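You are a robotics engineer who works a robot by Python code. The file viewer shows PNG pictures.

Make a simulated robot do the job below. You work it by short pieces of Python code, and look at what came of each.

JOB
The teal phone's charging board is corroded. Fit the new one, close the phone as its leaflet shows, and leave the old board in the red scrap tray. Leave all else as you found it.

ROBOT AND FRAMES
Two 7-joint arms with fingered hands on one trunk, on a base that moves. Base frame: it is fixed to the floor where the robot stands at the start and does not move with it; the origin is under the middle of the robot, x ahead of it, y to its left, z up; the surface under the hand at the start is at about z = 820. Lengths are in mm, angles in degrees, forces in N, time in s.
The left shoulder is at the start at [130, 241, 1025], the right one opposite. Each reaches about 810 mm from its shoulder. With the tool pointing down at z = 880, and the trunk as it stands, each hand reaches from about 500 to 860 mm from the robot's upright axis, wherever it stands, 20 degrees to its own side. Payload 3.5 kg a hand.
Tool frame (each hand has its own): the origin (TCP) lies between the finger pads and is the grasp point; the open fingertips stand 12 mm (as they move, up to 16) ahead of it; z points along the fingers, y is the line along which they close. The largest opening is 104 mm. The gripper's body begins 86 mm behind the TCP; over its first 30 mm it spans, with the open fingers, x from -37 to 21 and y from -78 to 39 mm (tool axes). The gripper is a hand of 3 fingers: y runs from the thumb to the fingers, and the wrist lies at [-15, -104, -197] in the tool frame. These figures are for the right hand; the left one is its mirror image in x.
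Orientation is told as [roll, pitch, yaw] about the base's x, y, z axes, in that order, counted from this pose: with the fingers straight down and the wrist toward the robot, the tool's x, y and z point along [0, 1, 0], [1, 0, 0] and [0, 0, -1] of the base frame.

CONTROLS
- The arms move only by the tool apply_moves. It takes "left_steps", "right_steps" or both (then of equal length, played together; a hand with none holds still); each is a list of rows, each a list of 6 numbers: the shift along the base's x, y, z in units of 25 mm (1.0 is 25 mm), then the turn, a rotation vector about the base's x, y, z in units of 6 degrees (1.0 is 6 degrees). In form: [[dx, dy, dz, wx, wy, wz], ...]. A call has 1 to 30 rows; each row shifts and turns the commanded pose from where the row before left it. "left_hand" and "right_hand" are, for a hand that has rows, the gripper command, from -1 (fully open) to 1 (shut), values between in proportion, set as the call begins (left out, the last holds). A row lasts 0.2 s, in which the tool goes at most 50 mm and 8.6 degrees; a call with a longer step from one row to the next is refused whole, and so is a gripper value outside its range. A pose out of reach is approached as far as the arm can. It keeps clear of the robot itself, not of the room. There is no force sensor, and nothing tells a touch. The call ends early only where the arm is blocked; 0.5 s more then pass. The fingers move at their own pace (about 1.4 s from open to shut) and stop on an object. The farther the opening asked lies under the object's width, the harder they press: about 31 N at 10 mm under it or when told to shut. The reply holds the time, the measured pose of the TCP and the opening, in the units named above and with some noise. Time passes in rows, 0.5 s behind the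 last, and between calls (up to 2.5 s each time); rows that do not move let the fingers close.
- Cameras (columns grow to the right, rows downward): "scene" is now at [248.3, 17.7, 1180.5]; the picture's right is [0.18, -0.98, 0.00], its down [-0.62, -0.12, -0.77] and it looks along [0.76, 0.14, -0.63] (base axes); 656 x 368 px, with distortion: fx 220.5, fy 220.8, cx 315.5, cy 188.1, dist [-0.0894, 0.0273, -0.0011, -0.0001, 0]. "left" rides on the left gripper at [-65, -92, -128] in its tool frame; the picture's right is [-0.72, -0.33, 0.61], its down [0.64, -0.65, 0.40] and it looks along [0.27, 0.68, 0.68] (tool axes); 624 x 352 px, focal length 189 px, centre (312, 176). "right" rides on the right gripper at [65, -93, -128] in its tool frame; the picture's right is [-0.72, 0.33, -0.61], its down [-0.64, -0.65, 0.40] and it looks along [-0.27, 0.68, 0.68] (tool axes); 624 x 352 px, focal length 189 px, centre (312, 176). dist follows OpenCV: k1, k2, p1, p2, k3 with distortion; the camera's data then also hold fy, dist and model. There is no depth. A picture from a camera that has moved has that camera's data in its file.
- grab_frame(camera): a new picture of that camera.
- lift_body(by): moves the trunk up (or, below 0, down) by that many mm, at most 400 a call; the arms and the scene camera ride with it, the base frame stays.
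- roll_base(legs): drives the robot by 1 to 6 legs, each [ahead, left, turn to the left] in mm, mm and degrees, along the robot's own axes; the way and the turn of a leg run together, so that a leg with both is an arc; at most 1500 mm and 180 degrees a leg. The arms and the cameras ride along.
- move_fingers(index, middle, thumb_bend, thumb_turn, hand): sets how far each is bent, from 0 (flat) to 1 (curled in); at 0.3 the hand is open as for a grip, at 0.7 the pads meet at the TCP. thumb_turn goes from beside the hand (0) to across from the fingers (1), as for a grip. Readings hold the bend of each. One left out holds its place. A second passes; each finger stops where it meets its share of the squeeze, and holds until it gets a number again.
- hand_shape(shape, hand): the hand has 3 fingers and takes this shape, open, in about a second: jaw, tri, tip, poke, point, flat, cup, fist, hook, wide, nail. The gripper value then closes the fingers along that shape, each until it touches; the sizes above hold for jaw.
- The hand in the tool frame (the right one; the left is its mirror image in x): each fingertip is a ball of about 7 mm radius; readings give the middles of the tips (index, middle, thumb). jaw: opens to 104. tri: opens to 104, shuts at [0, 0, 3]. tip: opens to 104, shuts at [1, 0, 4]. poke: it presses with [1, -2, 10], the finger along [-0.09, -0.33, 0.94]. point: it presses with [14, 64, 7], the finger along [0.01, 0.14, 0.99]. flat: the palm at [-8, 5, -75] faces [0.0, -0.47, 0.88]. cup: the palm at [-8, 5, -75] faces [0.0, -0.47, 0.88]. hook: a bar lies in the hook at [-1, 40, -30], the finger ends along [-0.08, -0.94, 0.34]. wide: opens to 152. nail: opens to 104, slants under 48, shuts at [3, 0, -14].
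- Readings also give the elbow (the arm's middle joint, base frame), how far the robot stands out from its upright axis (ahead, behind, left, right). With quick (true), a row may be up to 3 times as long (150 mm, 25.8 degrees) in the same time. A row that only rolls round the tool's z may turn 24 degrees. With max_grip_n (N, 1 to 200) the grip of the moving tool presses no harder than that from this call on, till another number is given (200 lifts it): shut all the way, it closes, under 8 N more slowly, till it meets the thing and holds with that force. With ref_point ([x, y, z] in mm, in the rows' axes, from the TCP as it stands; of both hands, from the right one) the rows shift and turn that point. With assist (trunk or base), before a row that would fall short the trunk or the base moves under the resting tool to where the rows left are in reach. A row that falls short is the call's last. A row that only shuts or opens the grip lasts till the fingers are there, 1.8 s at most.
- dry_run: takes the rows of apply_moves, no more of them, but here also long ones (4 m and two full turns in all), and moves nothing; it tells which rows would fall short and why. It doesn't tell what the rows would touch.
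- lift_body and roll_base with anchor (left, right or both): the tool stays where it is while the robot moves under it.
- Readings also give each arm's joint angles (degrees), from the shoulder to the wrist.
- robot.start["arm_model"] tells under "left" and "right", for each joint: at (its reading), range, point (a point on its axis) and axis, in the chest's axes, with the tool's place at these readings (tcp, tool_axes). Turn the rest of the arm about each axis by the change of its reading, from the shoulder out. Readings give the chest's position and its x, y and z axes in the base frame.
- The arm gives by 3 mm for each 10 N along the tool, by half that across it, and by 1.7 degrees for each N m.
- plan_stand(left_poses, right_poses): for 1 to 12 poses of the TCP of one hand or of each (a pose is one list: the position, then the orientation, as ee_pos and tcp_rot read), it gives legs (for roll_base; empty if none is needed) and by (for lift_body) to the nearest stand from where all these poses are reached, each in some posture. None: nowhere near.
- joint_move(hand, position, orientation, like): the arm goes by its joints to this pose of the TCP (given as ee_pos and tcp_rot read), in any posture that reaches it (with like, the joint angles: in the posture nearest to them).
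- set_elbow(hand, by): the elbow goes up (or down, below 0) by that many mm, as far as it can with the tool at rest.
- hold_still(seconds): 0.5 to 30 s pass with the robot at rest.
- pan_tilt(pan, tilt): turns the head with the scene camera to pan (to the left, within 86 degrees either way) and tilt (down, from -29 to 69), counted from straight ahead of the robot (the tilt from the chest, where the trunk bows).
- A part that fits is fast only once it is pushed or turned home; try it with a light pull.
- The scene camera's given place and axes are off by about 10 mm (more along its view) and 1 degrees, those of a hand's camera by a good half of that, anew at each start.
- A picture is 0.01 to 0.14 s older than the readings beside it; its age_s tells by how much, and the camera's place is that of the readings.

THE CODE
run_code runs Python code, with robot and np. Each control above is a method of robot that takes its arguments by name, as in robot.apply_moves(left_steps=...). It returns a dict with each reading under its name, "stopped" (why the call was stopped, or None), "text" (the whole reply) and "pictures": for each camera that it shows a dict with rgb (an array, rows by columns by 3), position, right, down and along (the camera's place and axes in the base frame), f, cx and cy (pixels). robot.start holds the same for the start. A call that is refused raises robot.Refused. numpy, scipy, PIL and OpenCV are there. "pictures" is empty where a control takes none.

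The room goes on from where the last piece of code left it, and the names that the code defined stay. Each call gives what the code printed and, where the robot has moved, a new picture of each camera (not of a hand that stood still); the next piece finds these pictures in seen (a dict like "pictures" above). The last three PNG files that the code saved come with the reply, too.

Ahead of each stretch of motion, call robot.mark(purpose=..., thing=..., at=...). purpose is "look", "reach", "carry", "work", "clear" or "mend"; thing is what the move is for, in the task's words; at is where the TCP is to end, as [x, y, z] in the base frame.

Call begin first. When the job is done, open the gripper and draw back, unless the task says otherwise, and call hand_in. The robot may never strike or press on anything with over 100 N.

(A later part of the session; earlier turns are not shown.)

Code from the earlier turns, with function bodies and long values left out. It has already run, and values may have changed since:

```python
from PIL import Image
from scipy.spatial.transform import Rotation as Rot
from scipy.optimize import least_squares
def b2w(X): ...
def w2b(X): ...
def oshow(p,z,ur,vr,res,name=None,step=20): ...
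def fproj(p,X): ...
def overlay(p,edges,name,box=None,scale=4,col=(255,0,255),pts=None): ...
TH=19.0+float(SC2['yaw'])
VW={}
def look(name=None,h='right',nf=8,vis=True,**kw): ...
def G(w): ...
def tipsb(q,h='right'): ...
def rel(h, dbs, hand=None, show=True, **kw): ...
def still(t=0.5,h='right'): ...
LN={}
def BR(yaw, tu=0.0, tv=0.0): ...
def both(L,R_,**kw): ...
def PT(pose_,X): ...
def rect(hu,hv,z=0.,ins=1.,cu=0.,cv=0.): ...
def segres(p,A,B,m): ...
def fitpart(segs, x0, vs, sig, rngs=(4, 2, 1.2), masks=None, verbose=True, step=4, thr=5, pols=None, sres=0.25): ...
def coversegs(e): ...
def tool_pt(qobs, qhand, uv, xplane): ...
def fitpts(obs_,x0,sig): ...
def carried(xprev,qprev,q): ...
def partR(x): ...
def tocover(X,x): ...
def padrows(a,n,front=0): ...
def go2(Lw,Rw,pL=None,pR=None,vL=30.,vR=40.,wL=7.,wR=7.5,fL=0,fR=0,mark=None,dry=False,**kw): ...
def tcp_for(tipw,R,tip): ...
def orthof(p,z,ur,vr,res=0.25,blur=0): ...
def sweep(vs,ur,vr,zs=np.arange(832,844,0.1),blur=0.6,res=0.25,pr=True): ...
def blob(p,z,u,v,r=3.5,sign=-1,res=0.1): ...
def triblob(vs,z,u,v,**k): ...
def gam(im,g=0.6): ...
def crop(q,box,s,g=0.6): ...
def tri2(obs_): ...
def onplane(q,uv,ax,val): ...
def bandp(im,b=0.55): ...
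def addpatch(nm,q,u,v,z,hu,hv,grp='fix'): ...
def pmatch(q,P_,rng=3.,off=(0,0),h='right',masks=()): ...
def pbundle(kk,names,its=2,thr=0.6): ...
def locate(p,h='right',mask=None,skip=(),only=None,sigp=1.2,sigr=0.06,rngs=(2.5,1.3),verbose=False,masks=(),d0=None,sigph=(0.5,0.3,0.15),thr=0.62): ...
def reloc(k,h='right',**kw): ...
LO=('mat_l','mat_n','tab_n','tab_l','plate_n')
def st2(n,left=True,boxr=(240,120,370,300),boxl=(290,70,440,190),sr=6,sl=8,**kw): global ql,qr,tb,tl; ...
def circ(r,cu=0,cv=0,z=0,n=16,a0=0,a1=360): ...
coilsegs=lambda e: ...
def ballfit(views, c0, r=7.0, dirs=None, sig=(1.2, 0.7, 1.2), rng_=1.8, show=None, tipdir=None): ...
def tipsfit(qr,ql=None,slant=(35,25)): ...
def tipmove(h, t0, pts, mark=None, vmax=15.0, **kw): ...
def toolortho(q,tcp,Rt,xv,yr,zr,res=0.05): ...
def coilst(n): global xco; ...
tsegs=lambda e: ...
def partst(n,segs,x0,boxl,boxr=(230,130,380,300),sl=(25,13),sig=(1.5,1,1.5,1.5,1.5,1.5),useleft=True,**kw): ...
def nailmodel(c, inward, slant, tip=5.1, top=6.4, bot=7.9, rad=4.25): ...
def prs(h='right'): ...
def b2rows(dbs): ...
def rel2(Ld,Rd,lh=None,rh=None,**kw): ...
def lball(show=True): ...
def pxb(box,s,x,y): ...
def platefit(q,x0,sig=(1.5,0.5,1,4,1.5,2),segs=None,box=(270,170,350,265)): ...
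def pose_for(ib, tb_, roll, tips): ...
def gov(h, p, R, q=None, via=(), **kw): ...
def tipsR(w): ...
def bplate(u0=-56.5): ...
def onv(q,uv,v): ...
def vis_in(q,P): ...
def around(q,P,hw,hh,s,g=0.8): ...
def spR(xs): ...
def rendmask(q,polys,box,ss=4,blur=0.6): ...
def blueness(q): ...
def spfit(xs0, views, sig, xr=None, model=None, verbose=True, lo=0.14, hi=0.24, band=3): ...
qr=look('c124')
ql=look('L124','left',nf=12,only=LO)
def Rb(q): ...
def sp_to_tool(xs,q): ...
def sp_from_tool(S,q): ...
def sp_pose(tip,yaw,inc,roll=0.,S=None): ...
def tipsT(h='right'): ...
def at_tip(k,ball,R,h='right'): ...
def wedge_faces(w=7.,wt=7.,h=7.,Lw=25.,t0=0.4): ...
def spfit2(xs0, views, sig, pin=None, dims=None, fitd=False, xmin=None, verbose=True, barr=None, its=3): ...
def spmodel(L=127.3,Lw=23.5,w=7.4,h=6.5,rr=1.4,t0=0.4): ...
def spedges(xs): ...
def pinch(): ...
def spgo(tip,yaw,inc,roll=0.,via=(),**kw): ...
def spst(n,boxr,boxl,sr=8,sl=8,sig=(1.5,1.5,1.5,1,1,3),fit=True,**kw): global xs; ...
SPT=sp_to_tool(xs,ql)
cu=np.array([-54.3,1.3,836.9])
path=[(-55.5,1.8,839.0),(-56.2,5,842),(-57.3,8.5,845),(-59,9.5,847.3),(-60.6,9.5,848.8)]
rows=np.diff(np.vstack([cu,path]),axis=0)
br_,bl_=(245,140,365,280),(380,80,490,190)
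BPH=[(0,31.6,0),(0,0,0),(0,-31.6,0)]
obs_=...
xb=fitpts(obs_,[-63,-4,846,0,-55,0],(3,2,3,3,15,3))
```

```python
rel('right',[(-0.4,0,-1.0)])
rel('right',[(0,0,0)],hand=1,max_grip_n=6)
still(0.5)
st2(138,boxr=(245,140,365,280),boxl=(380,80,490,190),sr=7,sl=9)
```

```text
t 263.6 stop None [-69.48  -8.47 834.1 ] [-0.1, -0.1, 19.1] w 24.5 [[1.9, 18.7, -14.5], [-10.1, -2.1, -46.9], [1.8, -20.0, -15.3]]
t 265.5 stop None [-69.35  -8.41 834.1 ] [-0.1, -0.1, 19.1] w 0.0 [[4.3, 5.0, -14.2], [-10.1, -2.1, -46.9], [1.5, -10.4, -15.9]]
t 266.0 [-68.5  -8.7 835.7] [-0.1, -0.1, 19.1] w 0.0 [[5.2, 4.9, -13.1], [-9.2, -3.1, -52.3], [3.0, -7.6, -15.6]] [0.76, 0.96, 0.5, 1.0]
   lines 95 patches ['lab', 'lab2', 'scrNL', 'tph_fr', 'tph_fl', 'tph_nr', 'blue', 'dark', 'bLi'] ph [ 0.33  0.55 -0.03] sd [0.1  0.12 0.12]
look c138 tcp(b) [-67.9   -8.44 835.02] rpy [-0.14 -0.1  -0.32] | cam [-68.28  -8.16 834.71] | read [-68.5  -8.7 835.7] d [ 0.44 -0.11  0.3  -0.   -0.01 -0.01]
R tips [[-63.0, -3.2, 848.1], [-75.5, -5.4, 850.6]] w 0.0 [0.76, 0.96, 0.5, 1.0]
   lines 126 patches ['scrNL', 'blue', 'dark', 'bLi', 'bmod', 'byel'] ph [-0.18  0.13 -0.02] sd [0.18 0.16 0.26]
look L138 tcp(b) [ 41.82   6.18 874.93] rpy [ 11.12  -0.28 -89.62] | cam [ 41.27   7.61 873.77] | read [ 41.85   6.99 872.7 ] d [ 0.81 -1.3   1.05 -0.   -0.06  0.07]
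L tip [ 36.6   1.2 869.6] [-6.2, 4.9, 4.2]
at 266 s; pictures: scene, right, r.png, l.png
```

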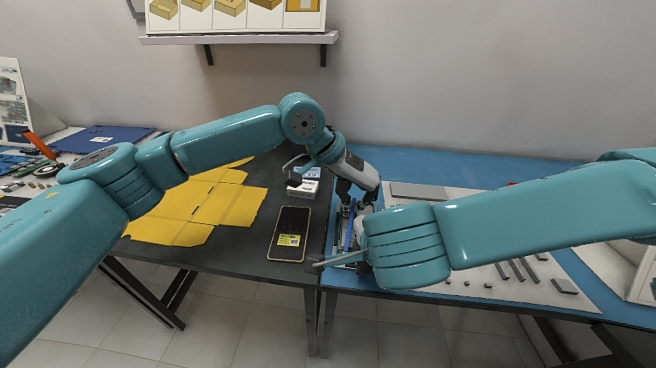

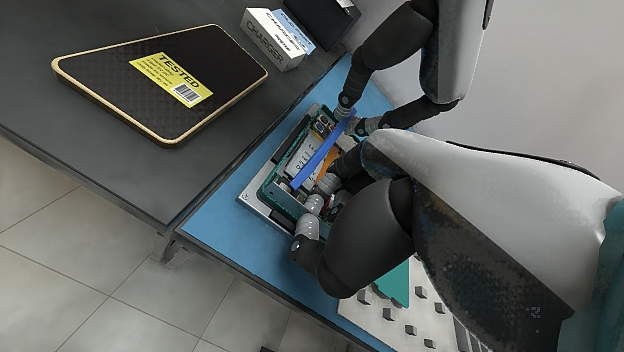

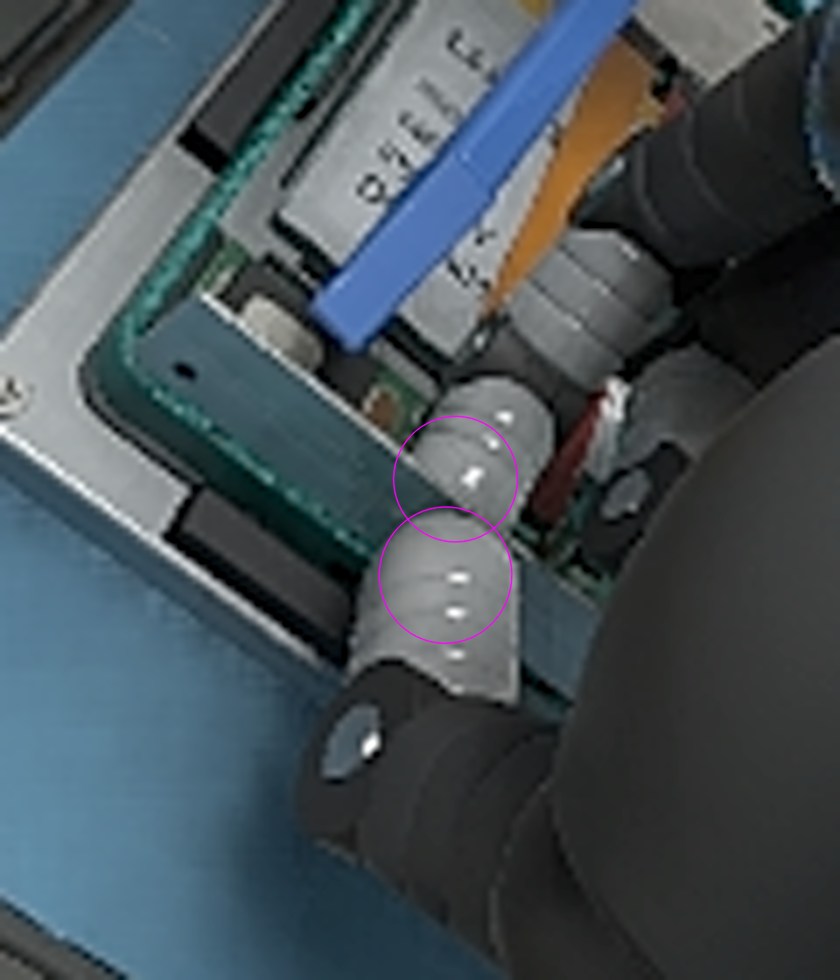

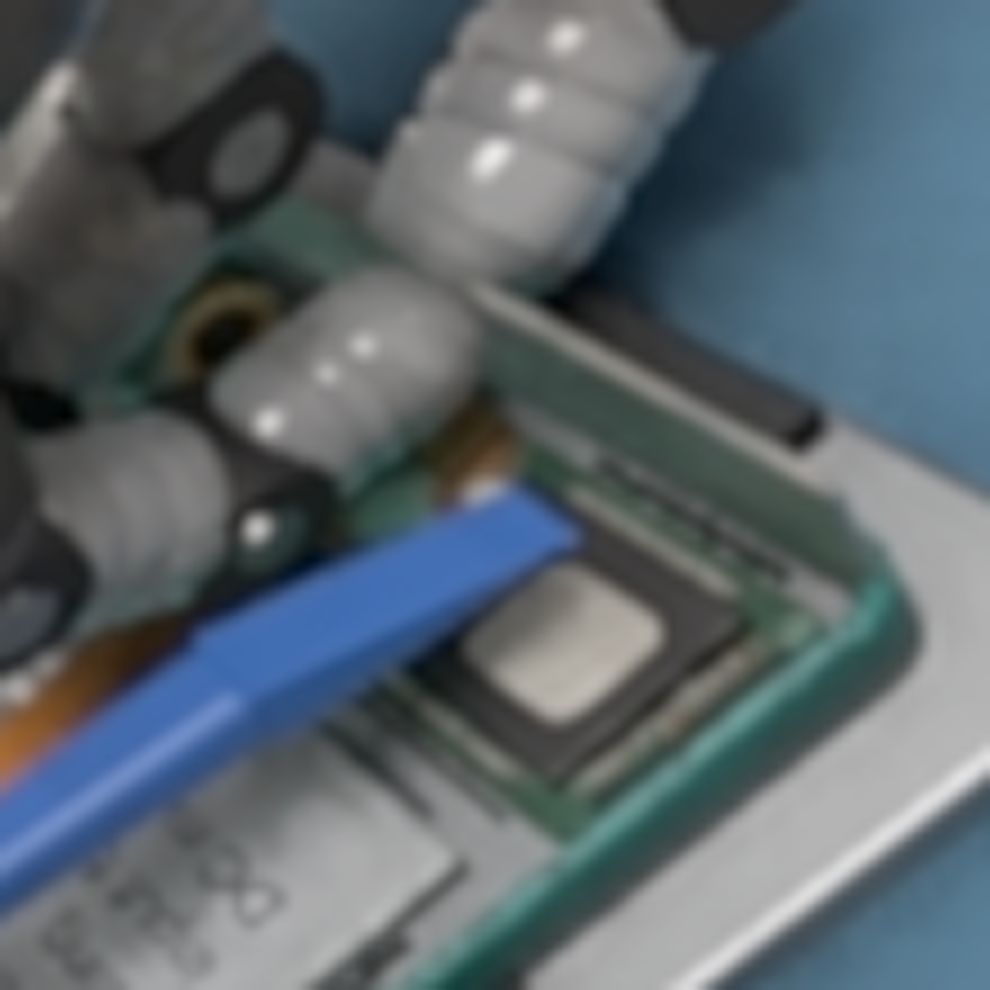

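```python
robot.mark(purpose='carry',thing='bottom plate',at=[float(v) for v in b2w(np.array([-68,-8.5,853.]))])
rel2([(2,5,0),(4,5,2),(4,3,2),(2,1,1),(0,0,0)],[(0,0,0),(0,0,3),(0,0,5),(0,0,6),(0,0,4)])
st2(139,boxr=(245,140,365,280),boxl=(360,50,490,190),sr=7,sl=7)
```

```text
t 267.5 [ 54.67  21.58 878.8 ] [11.1, -0.3, -70.4] w 1.1 [[-6.2, 4.9, 4.2], [6.5, 5.8, 2.9], [-2.1, -9.9, 2.6]] [0.7, 0.7, 0.67, 1.0]
t 267.5 [-66.75 -10.05 850.8 ] [0.0, -0.1, 19.1] w 0.0 [[4.5, 2.9, -13.7], [-8.6, -4.7, -58.1], [2.9, -9.5, -15.5]] [0.76, 1.0, 0.5, 1.0]
   lines 95 patches ['lab', 'lab2', 'scrNL', 'tph_fr', 'tph_fl', 'tph_nr', 'dark', 'binp'] ph [ 0.23  0.53 -0.03] sd [0.11 0.12 0.14]
look c139 tcp(b) [-68.24  -9.21 852.81] rpy [-0.11  0.   -0.24] | cam [-68.06  -8.29 851.81] | read [-66.75 -10.05 850.8 ] d [ 0.08 -0.7   0.9  -0.03 -0.05 -0.1 ]
R tips [[-65.3, -4.7, 866.5], [-77.7, -6.2, 868.3]] w 0.0 [0.76, 1.0, 0.5, 1.0]
   lines 125 patches ['scrNL', 'tph_fr', 'blue', 'dark', 'pcb', 'byel'] ph [0.33 0.21 0.01] sd [0.19 0.15 0.17]
look L139 tcp(b) [ 55.18  19.96 881.62] rpy [ 11.12  -0.24 -89.58] | cam [ 55.85  21.92 879.46] | read [ 54.67  21.58 878.8 ] d [-0.12 -2.25  2.12 -0.01 -0.02  0.1 ]
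L tip [ 49.9  15.  876.3] [-6.2, 4.9, 4.2]
at 268 s; pictures: scene, right, left, r.png, l.png
```

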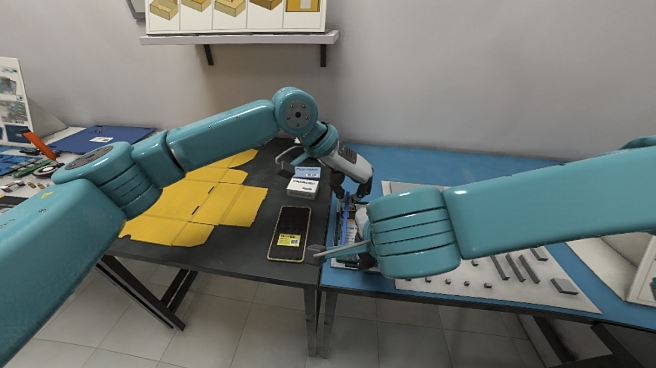

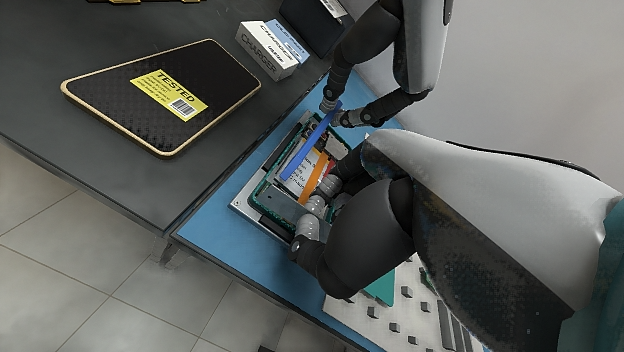

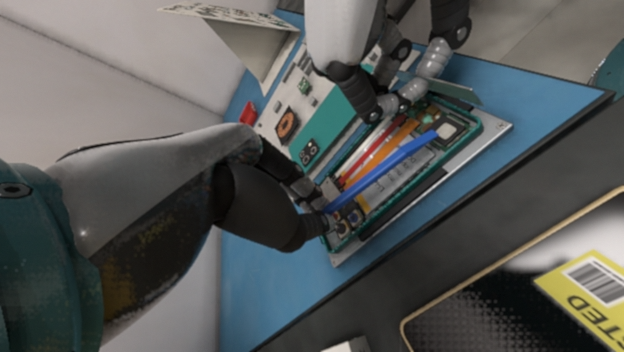

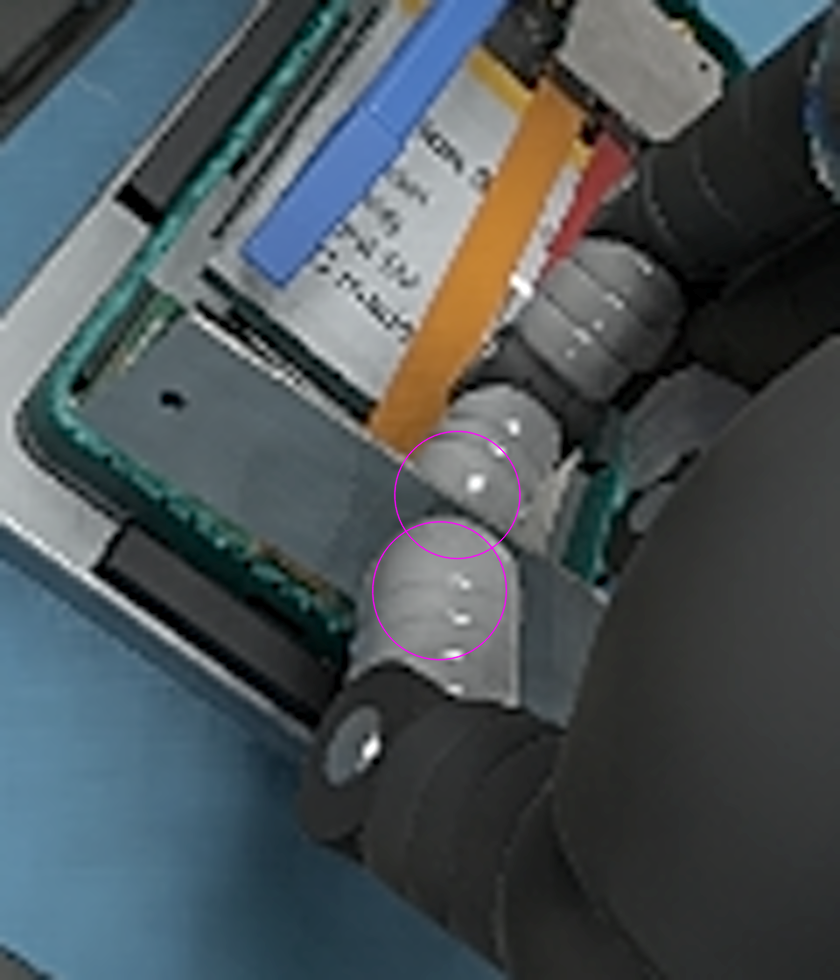

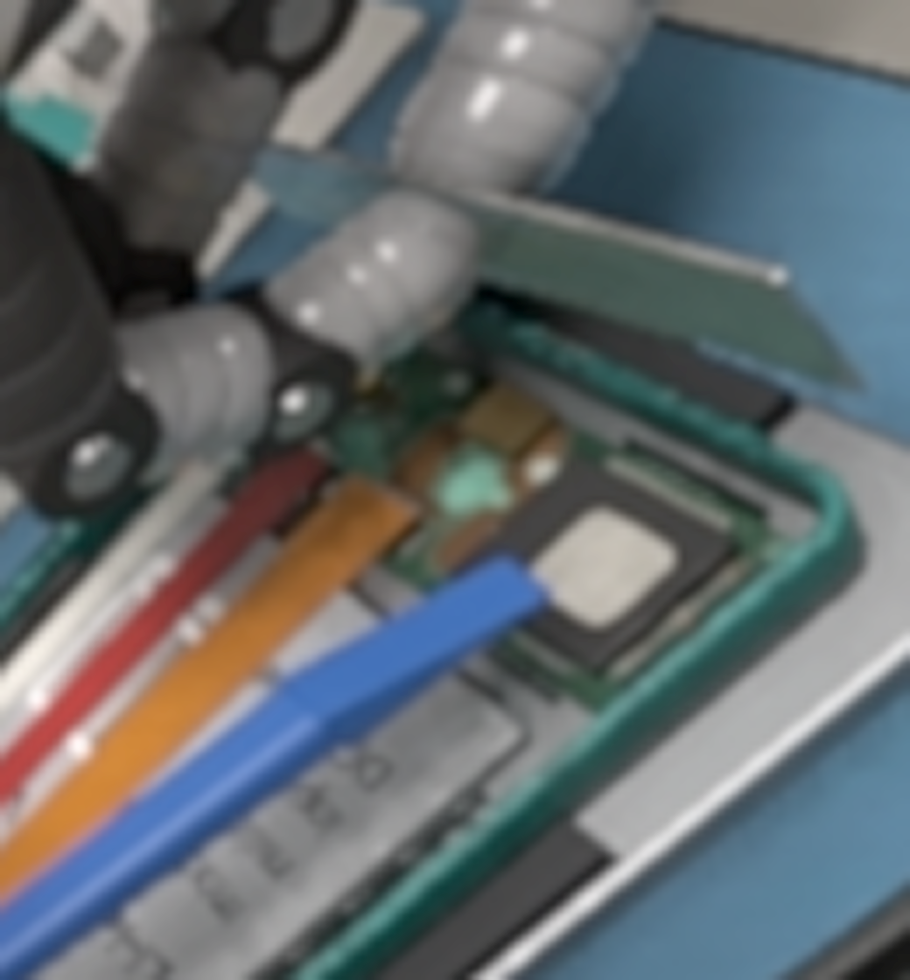

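```python
for k in ['A','B','D','E','C']:
    print(k,[ (s_,np.round(LN[k+'_'+s_]['A'] if isinstance(LN[k+'_'+s_],dict) and 'A' in LN[k+'_'+s_] else 0,1)) for s_ in 'n'] if False else {s_:LN[k+'_'+s_] for s_ in 'nfrl' if k+'_'+s_ in LN})
xs0=sp_from_tool(SPT,ql);print(xs0.round(1))
xs1=spfit(xs0+[0,6,0,-3,0,0],[qr,ql],(4,6,4,4,4,3),[(-6,88),(-6,88)],pin=(107.5,pinch(),np.array([4,1.0,1.5])))
xs=spfit2(xs1,[qr,ql],(3,3,3,3,3,15),pin=(107.5,pinch(),np.array([4,1.0,1.5])))
S2=sp_to_tool(xs,ql);print(S2[0].round(2),S2[1].round(3))
Image.fromarray(gam(overlay(qr,spedges(xs),None,(265,85,375,195),9),0.8)).save('r.png')
Image.fromarray(gam(overlay(ql,spedges(xs),None,(280,110,460,250),6),0.8)).save('l.png')
```

```text
A {'n': {'ax': 'v', 'c': 138.47221082636952, 'zg': 'stand', 'segs': [(np.float64(-240.86197748263737), np.float64(-95.37264571700457))], 'pol': None, 'out': -1, 'side': 9.2, 'minside': 2.2, 'grp': 'A'}, 'r': {'ax': 'u', 'c': -241.6736080296918, 'zg': 'stand', 'segs': [(np.float64(139.47660176163203), 190)], 'pol': None, 'out': -1, 'side': 9.2, 'minside': 2.2, 'grp': 'A'}, 'l': {'ax': 'u', 'c': -94.10021726907108, 'zg': 'stand', 'segs': [(np.float64(139.47660176163203), 190)], 'pol': None, 'out': 1, 'side': 9.2, 'minside': 2.2, 'grp': 'A'}}
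B {'n': {'ax': 'v', 'c': 54.602883168868715, 'zg': 'stand', 'segs': [(np.float64(-142.22812721125447), np.float64(-101.71890613277796))], 'pol': None, 'out': -1, 'side': 9.2, 'minside': 2.2, 'grp': 'B'}, 'f': {'ax': 'v', 'c': 106.50083022348164, 'zg': 'stand', 'segs': [(np.float64(-142.22812721125447), np.float64(-101.71890613277796))], 'pol': None, 'out': 1, 'side': 9.2, 'minside': 2.2, 'grp': 'B'}, 'r': {'ax': 'u', 'c': -142.94741781695743, 'zg': 'stand', 'segs': [(np.float64(55.638328870032595), np.float64(105.54171505644021))], 'pol': None, 'out': -1, 'side': 9.2, 'minside': 2.2, 'grp': 'B'}, 'l': {'ax': 'u', 'c': -100.6125444970008, 'zg': 'stand', 'segs': [(np.float64(55.638328870032595), np.float64(105.54171505644021))], 'pol': None, 'out': 1, 'side': 9.2, 'minside': 2.2, 'grp': 'B'}}
D {'n': {'ax': 'v', 'c': -3.102124201987993, 'zg': 'stand', 'segs': [(np.float64(-146.0162458062485), np.float64(-101.77485836503861))], 'pol': None, 'out': -1, 'side': 9.2, 'minside': 2.2, 'grp': 'D'}, 'f': {'ax': 'v', 'c': 20.73890391975318, 'zg': 'stand', 'segs': [(np.float64(-146.0162458062485), np.float64(-101.77485836503861))], 'pol': None, 'out': 1, 'side': 9.2, 'minside': 2.2, 'grp': 'D'}, 'r': {'ax': 'u', 'c': -146.89158779147434, 'zg': 'stand', 'segs': [(np.float64(-2.1082649663851516), np.float64(19.752015244999935))], 'pol': None, 'out': -1, 'side': 9.2, 'minside': 2.2, 'grp': 'D'}, 'l': {'ax': 'u', 'c': -100.71006721394602, 'zg': 'stand', 'segs': [(np.float64(-2.1082649663851516), np.float64(19.752015244999935))], 'pol': None, 'out': 1, 'side': 9.2, 'minside': 2.2, 'grp': 'D'}}
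E {'n': {'ax': 'v', 'c': -48.960609464624, 'zg': 'stand', 'segs': [(np.float64(-145.92220394802308), np.float64(-101.93154886027229))], 'pol': None, 'out': -1, 'side': 9.2, 'minside': 2.2, 'grp': 'E'}, 'f': {'ax': 'v', 'c': -33.27833119029579, 'zg': 'stand', 'segs': [(np.float64(-145.92220394802308), np.float64(-101.93154886027229))], 'pol': None, 'out': 1, 'side': 9.2, 'minside': 2.2, 'grp': 'E'}, 'r': {'ax': 'u', 'c': -146.814441086279, 'zg': 'stand', 'segs': [(np.float64(-48.13985173975107), np.float64(-34.240581945405715))], 'pol': None, 'out': -1, 'side': 9.2, 'minside': 2.2, 'grp': 'E'}, 'l': {'ax': 'u', 'c': -100.98987968610042, 'zg': 'stand', 'segs': [(np.float64(-48.13985173975107), np.float64(-34.240581945405715))], 'pol': None, 'out': 1, 'side': 9.2, 'minside': 2.2, 'grp': 'E'}}
C {'n': {'ax': 'v', 'c': 56.85873254095036, 'zg': 'stand', 'segs': [(np.float64(-251.0630590634592), np.float64(-201.3776539568654))], 'pol': None, 'out': -1, 'side': 9.2, 'minside': 2.2, 'grp': 'C'}, 'f': {'ax': 'v', 'c': 96.41378771645395, 'zg': 'stand', 'segs': [(np.float64(-251.0630590634592), np.float64(-201.3776539568654))], 'pol': None, 'out': 1, 'side': 9.2, 'minside': 2.2, 'grp': 'C'}, 'r': {'ax': 'u', 'c': -251.80500063367055, 'zg': 'stand', 'segs': [(np.float64(57.81527583284575), np.float64(95.40126948130283))], 'pol': None, 'out': -1, 'side': 9.2, 'minside': 2.2, 'grp': 'C'}, 'l': {'ax': 'u', 'c': -200.26386777374222, 'zg': 'stand', 'segs': [(np.float64(57.81527583284575), np.float64(95.40126948130283))], 'pol': None, 'out': 1, 'side': 9.2, 'minside': 2.2, 'grp': 'C'}}
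[-47.3  23.1 855.7  -0.3  10.9   1.4]
spudger [-49.26  25.35 856.21  -1.26  10.49   0.46] sd [0.1  0.08 0.14 0.1  0.18 1.07] butt [ 75.2  22.6 882.8]
spudger [-49.18  25.43 855.68  -1.37  11.17  -1.  ] sd [0.03 0.04 0.06 0.07 0.11 0.51] cost 399
[-107.36   -6.35    5.31] [[ 1.    0.03 -0.  ]
 [ 0.03 -1.   -0.02]
 [-0.    0.02 -1.  ]]
at 268 s; pictures: r.png, l.png
```

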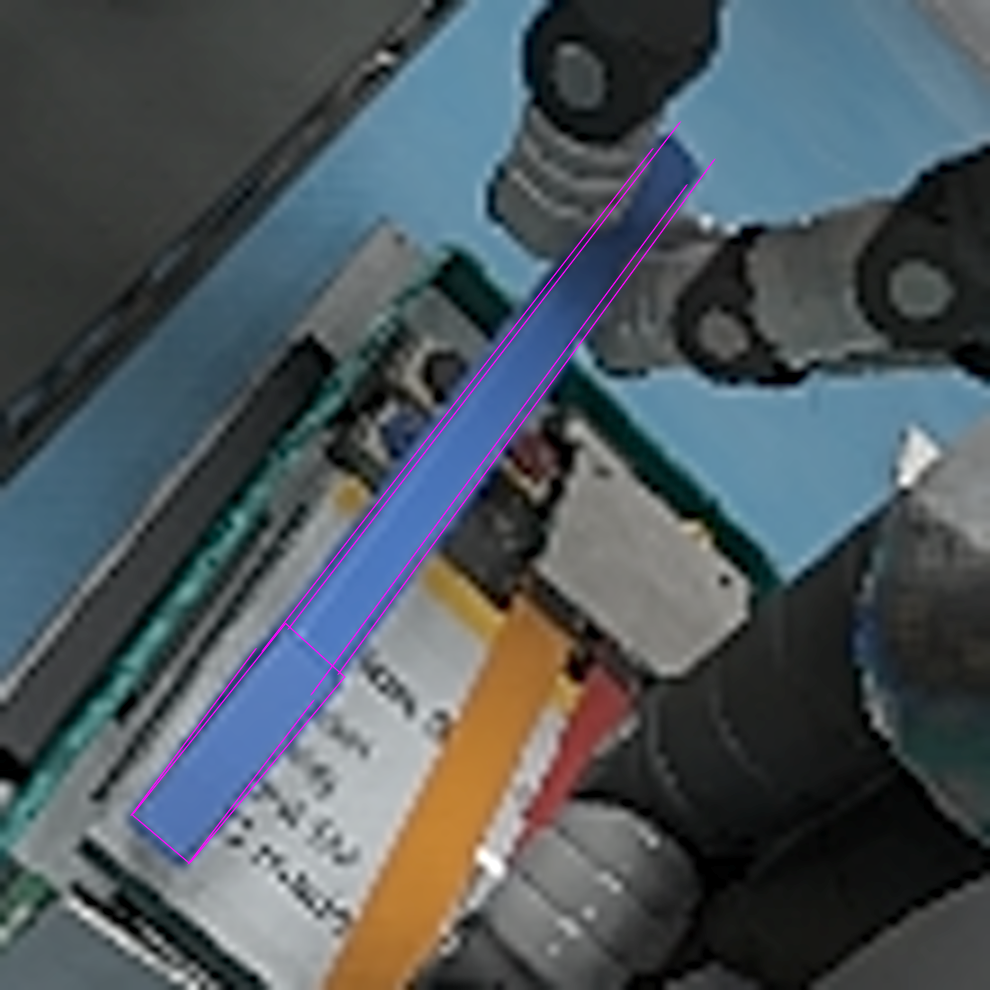

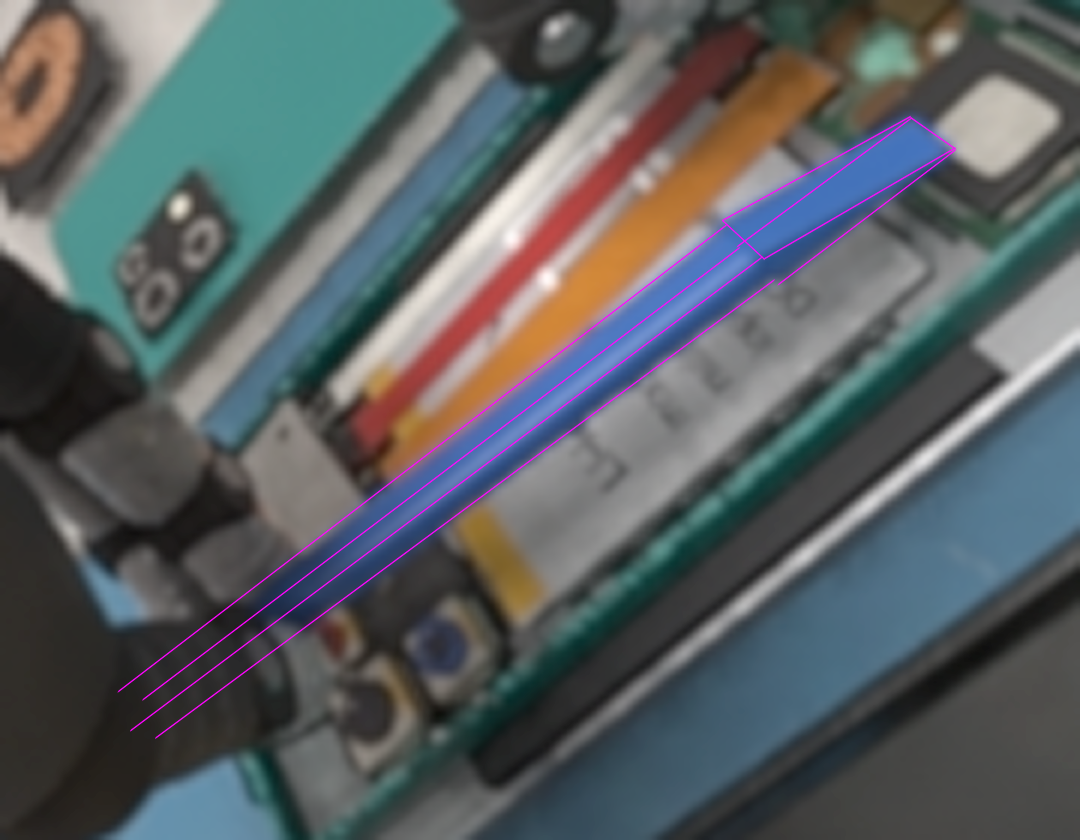

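```python
SPT=S2
br_,bl_=(245,140,365,280),(360,50,490,190)
obs_=[(qr,BPH[0],pxb(br_,7,172,399)),(qr,(11.9,37.5,0),pxb(br_,7,192,314)),(qr,(11.9,-12,0),None),(ql,(11.9,37.5,-0.5),pxb(bl_,7,778,274)),(ql,(-11.9,37.5,-1),pxb(bl_,7,862,388)),(ql,(11.9,-37.5,-0.5),pxb(bl_,7,255,148))]
obs_=[o for o in obs_ if o[2] is not None]
def PTm(R,c,X): return np.atleast_2d(X)@R.T+c
def fitR(obs_,c0,Rr,sig):
    def f(v): 
        R=Rot.from_rotvec(v[3:],degrees=True).as_matrix()@Rr
        return np.concatenate([v/np.array(sig)]+[(fproj(q,b2w(PTm(R,c0+v[:3],X)))[0]-uv)/0.6 for q,X,uv in obs_])
    s_=least_squares(f,np.zeros(6));print('rms',np.sqrt(np.mean(s_.fun[6:]**2)).round(2),s_.x.round(1));return np.array(c0)+s_.x[:3],Rot.from_rotvec(s_.x[3:],degrees=True).as_matrix()@Rr
cP,RP=fitR(obs_,np.array([-72,-4,862.]),Rot.from_euler('y',-90,degrees=True).as_matrix(),(2,2,3,5,10,10))
print(PTm(RP,cP,[(11.9,37.5,0),(11.9,-37.5,0),(-11.9,37.5,0),(-11.9,-37.5,0)]).round(1))
```

```text
rms 2.9 [-2.4  0.2 -4.5  8.4  5.4  2.6]
[[-74.7  31.6 874.8]
 [-71.9 -42.6 863.7]
 [-77.   35.  851.4]
 [-74.2 -39.1 840.2]]
at 268 s; pictures: none, as the robot has not moved
```

```python
cP,RP=fitR(obs_[:4],np.array([-72,-4,862.]),Rot.from_euler('y',-90,degrees=True).as_matrix(),(2,2,3,5,10,10))
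def boxedges(R,c,hu,hv,t=0):
    P_=b2w(PTm(R,c,[(hu,hv,0),(hu,-hv,0),(-hu,-hv,0),(-hu,hv,0)]));return [(P_[i],P_[(i+1)%4]) for i in range(4)]
print(PTm(RP,cP,[(11.9,37.5,0),(11.9,-37.5,0),(-11.9,37.5,0),(-11.9,-37.5,0)]).round(1))
Image.fromarray(gam(overlay(qr,boxedges(RP,cP,11.9,37.5),None,(245,160,355,260),9),0.7)).save('r.png')
Image.fromarray(gam(overlay(ql,boxedges(RP,cP,11.9,37.5),None,(375,50,495,125),9),0.7)).save('l.png')
```

```text
rms 0.81 [-0.7 -0.8  1.1 -0.6  8.1  5.3]
[[-74.6  32.7 874.8]
 [-67.6 -41.9 875.1]
 [-77.9  32.3 851.2]
 [-70.9 -42.4 851.5]]
at 268 s; pictures: r.png, l.png
```

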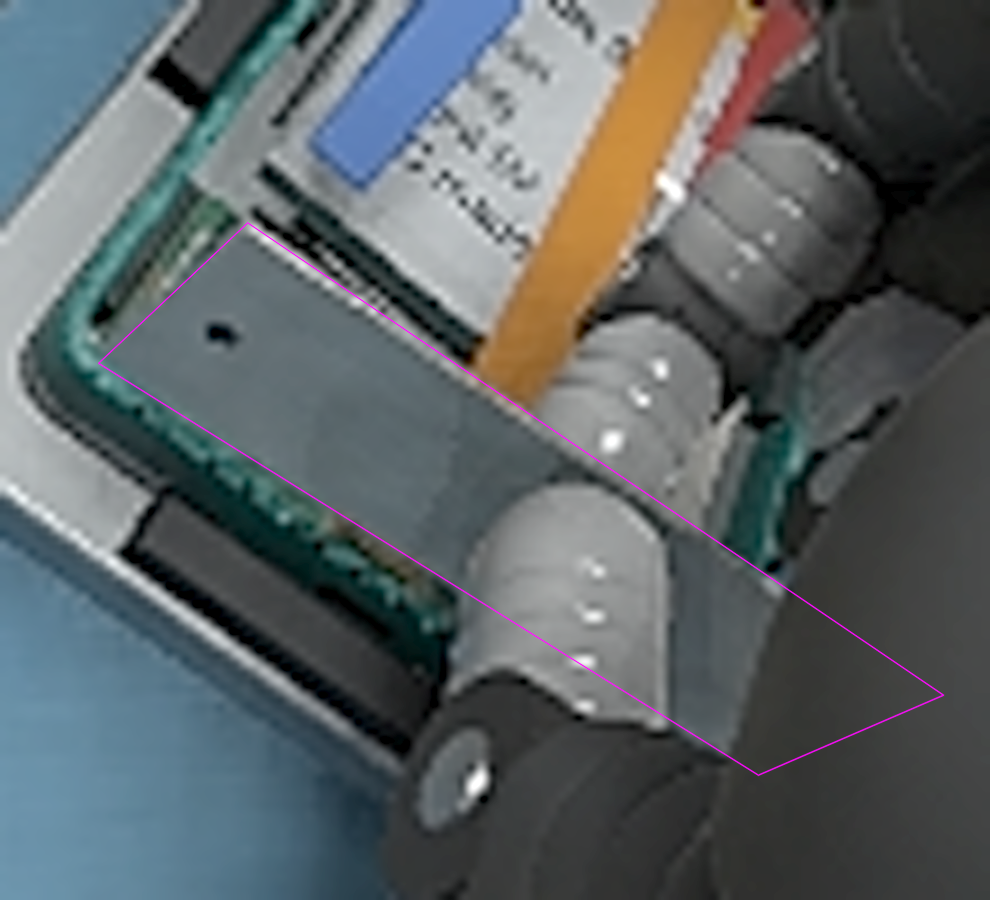

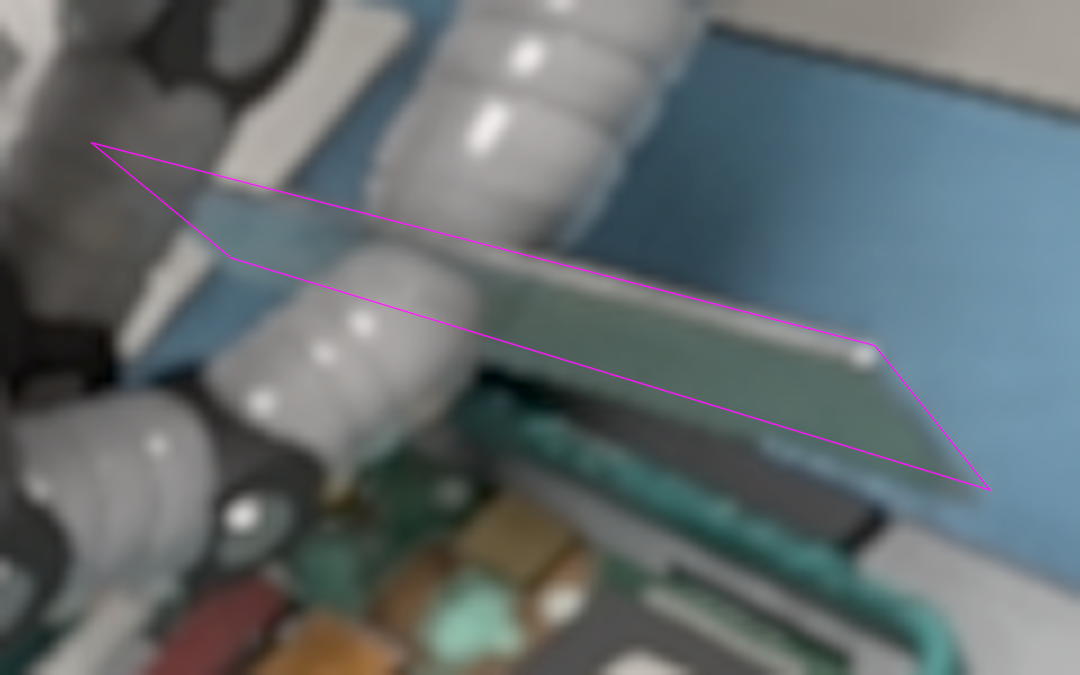

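```python
foot_t=Rb(qr).T@(np.array([-74.4,-5.05,851.35])-w2b(qr['tcp']));PL_T=(Rb(qr).T@(cP-w2b(qr['tcp'])),Rb(qr).T@RP)
for yaw_,pp in ((90,(-8,-10,832)),(90,(-8,-35,832)),(75,(-8,-10,832)),(90,(-40,-313,830)),(90,(5,-121,830))):
    print(yaw_,pp,robot.plan_stand(right_poses=[[float(v) for v in b2w(np.array(pp,float))]+[0,0,float(TH+yaw_)]])['text'][:200])
Rd=BR(-5.3,-12);p=b2w(np.array([-41,-121,836.5]))-Rd@foot_t
gov('right',p,Rd,via=[(b2w(np.array([-58,-60,858.])),BR(-2,-4)),(p+[0,0,10],Rd)],vmax=20.,mark=('carry','bottom plate'))
qr=look('c140');print('foot',(w2b(qr['tcp'])+Rb(qr)@foot_t).round(1),tipsb(qr).round(1))
Image.fromarray(gam(overlay(qr,boxedges(Rb(qr)@PL_T[1],w2b(qr['tcp'])+Rb(qr)@PL_T[0],11.9,37.5),None,(235,150,375,280),7),0.7)).save('r.png')
```

```text
90 (-8, -10, 832) legs: []
by: 0.0
90 (-8, -35, 832) legs: []
by: 0.0
75 (-8, -10, 832) legs: []
by: 0.0
90 (-40, -313, 830) legs: []
by: 0.0
90 (5, -121, 830) legs: []
by: 0.0
t 269.6 [ -35.98 -125.77  837.2 ] [-1.1, 12.0, 13.8] w 0.0 [[4.5, 2.9, -13.7], [-8.6, -4.7, -58.1], [2.7, -9.1, -14.4]] [0.76, 1.0, 0.5, 1.0]
   lines 216 patches ['scrNR', 'blue', 'red', 'dark', 'pcb', 'bLi', 'byel'] ph [-0.17  0.51  0.01] sd [0.13 0.08 0.11]
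look c140 tcp(b) [ -35.36 -125.93  837.43] rpy [-1.09 11.86 -5.34] | cam [ -34.7  -123.89  837.18] | read [ -35.98 -125.77  837.2 ] d [ 0.13 -2.23  0.33  0.03  0.04  0.02]
foot [ -41.3 -121.2  837.2] [[ -29.3 -121.7  850.2]
 [ -28.7 -134.1  895.4]
 [ -41.  -122.4  853.3]]
at 270 s; pictures: scene, right, r.png
```

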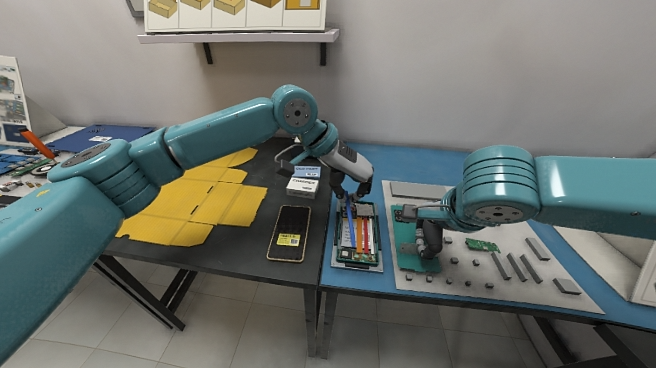

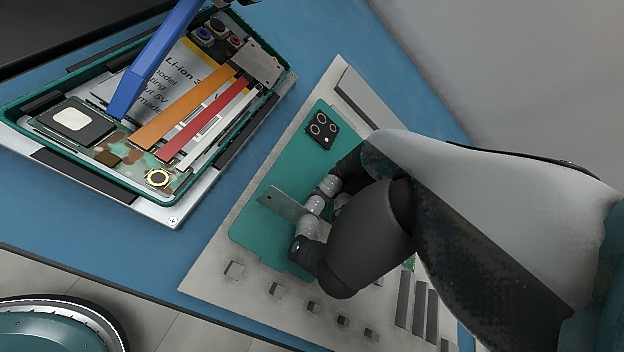

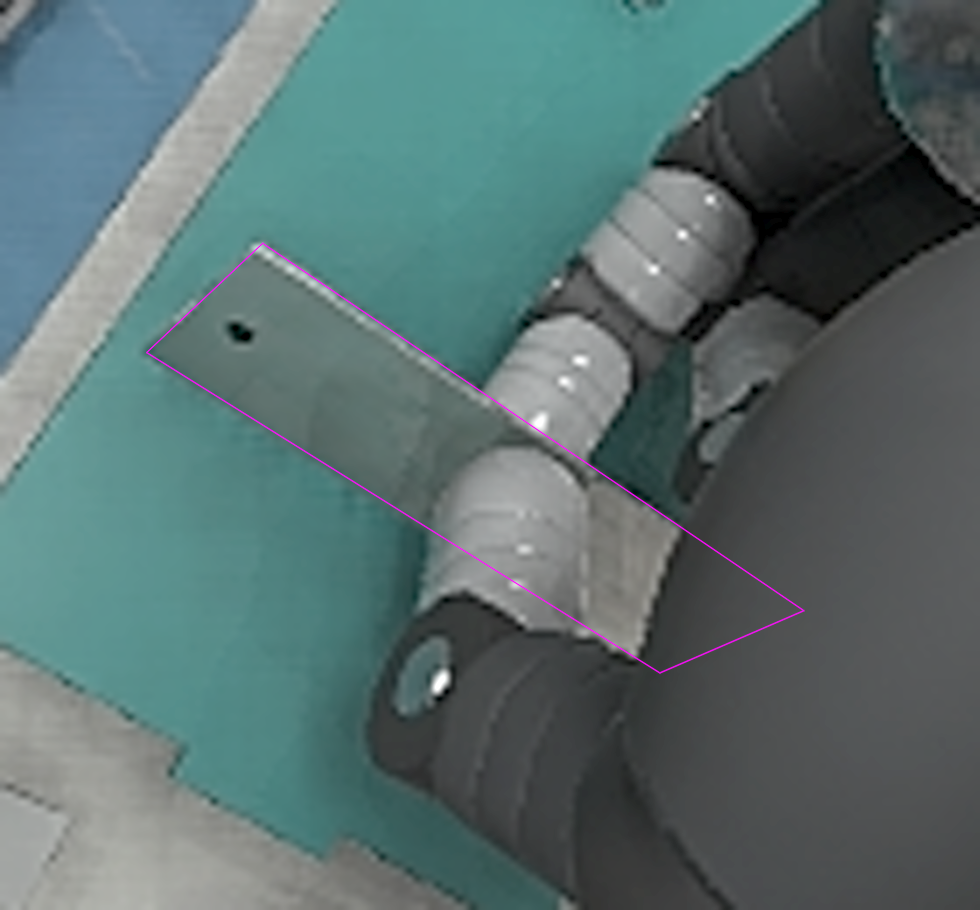

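```python
robot.mark(purpose='carry',thing='bottom plate',at=[float(v) for v in b2w(np.array([-27,-126,832.]))])
rel('right',[(0,0,-1.5),(0.3,0,-1.0)])
rel('right',[(0,0,0),(0.5,0,0),(1.5,0,-0.5),(2,0,-0.8),(2,0,-0.5),(3,0,0),(2,0,0)],hand=G(22))
qr=look('c141');print(tipsb(qr).round(1))
Image.fromarray(crop(qr,(225,150,375,290),7,0.7)).save('r.png')
Image.fromarray(gam(oshow(VW['c140'],837.5,(-76,-28),(-46,38),0.07,step=5),0.8)).save('a.png')
```

```text
t 270.3 stop None [ -34.47 -123.86  835.6 ] [-1.1, 11.9, 13.8] w 0.0 [[4.5, 2.9, -13.7], [-8.6, -4.7, -58.1], [1.7, -9.0, -15.4]]
t 273.0 stop None [ -23.45 -125.7   831.2 ] [-1.1, 11.9, 13.8] w 22.0 [[2.5, 17.7, -13.9], [-9.3, -3.4, -48.3], [2.4, -18.9, -14.7]]
   lines 172 patches ['scrNR', 'blue', 'red', 'dark', 'pcb', 'bLi', 'bmod', 'binp', 'byel'] ph [-0.22  0.39 -0.06] sd [0.13 0.07 0.11]
look c141 tcp(b) [ -24.08 -125.66  832.17] rpy [-1.1  11.78 -5.4 ] | cam [ -24.03 -124.97  833.64] | read [ -23.45 -125.7   831.2 ] d [ 0.05 -1.01 -1.42  0.1  -0.02  0.09]
[[  -3.8 -124.8  842.1]
 [ -18.3 -134.6  880.3]
 [ -39.3 -121.5  850.4]]
at 273 s; pictures: scene, right, r.png, a.png
```

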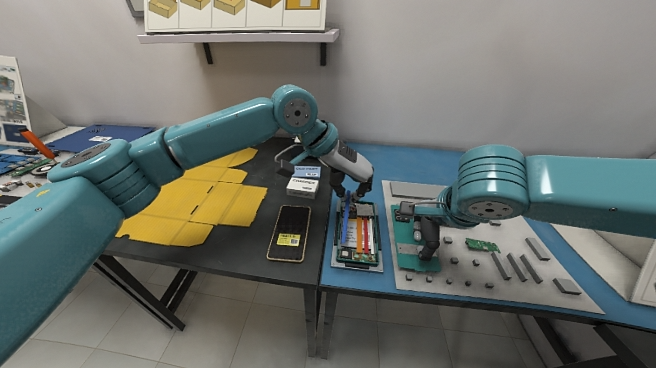

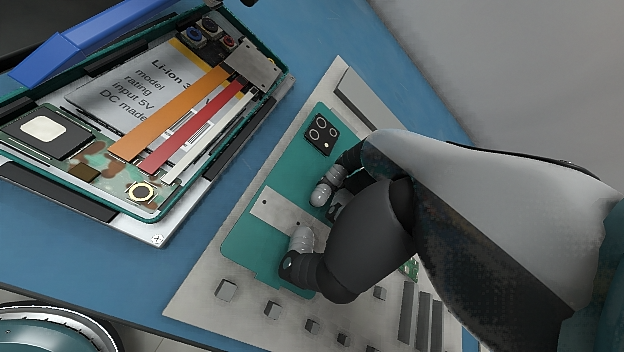

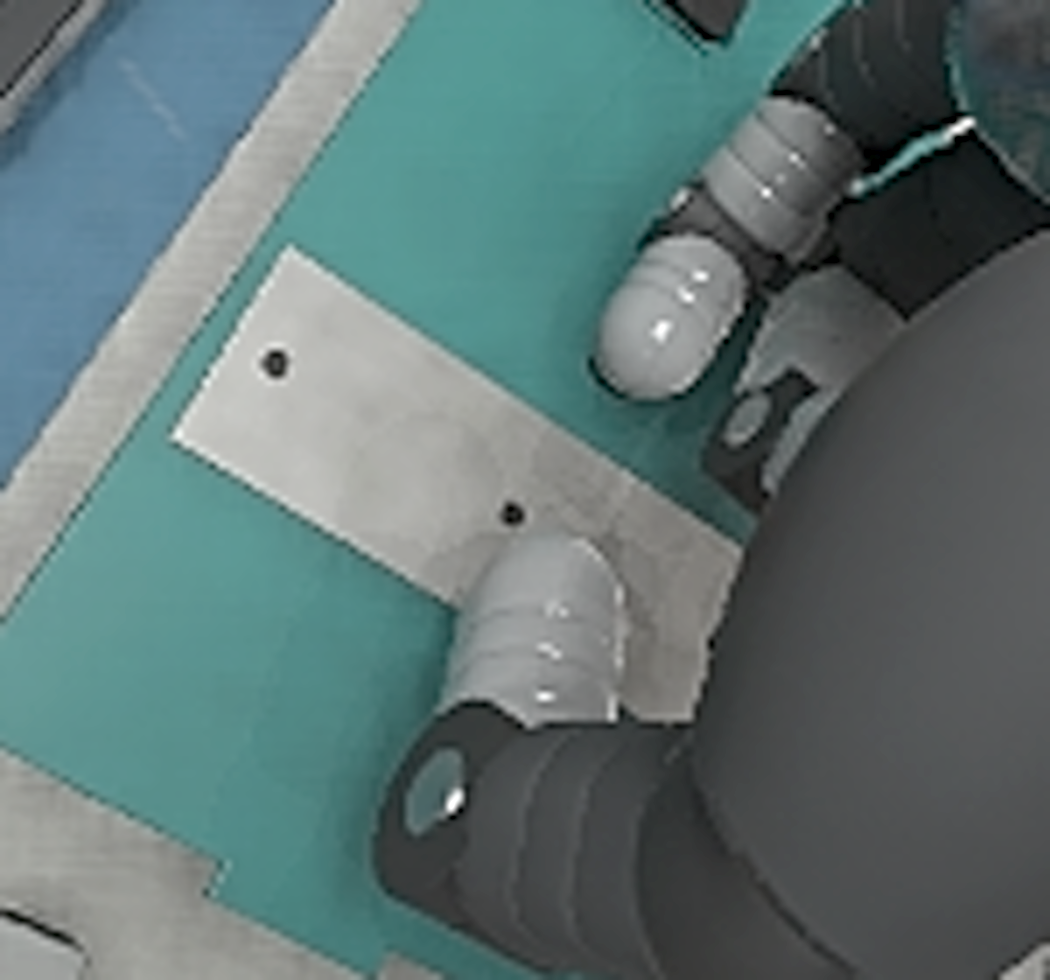

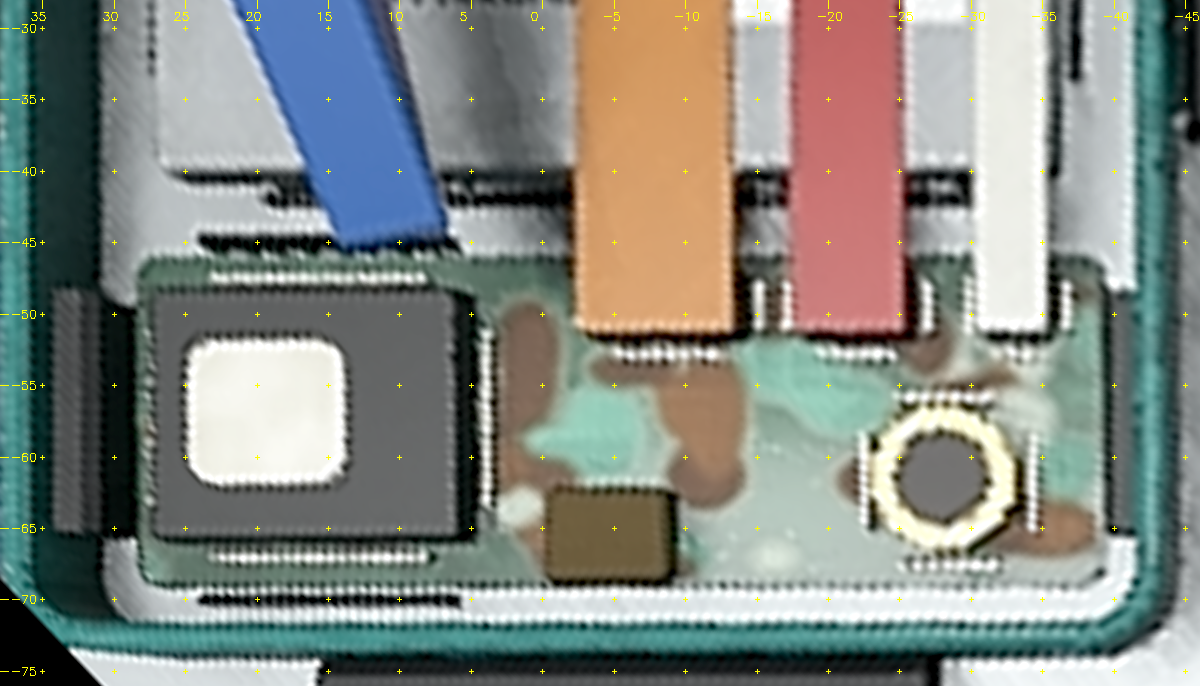

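```python
ql=look('L141','left',nf=12,only=LO)
vs=[VW['c140'],VW['c141'],ql]
for nm,ur,vr in [('board',(-62,-53.5),(-22,-10)),('speaker',(-63,-50),(12,26)),('motor',(-66,-56),(-33,-23)),('usb',(-68,-61),(-9,0)),('batt',(-32,-15),(0,20))]:
    print(nm,end=' ');sweep(vs,ur,vr,zs=np.arange(832,841,0.1))
Image.fromarray(crop(qr,(0,85,210,240),5,0.7)).save('r.png')
Image.fromarray(crop(VW['c140'],(20,85,210,215),6,0.7)).save('a.png')
Image.fromarray(crop(ql,(380,70,490,170),10,0.7)).save('l.png')
```

```text
lines 157 patches ['scrNL', 'tph_fr', 'blue', 'red', 'dark', 'byel'] ph [0.25 0.16 0.02] sd [0.19 0.15 0.17]
look L141 tcp(b) [ 55.11  19.92 881.59] rpy [ 11.13  -0.24 -89.58] | cam [ 55.75  21.87 879.57] | read [ 54.55  21.52 878.8 ] d [-0.09 -2.21  1.98 -0.01 -0.02  0.1 ]
board (-62, -53.5) (-22, -10) z 832.7 ncc [0.91 0.49 0.35] pairs [838.5 832.8 832.4]
speaker (-63, -50) (12, 26) z 837.1 ncc [0.99 0.93 0.94] pairs [835.2 837.1 837. ]
motor (-66, -56) (-33, -23) z 837.6 ncc [0.98 0.39 0.42] pairs [836.  837.6 837.5]
usb (-68, -61) (-9, 0) z 833.9 ncc [0.95 0.29 0.34] pairs [836.2 834.  833.1]
batt (-32, -15) (0, 20) z 832.0 ncc [ 0.2   0.01 -0.04] pairs [832.  832.  840.9]
at 273 s; pictures: r.png, a.png, l.png
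```

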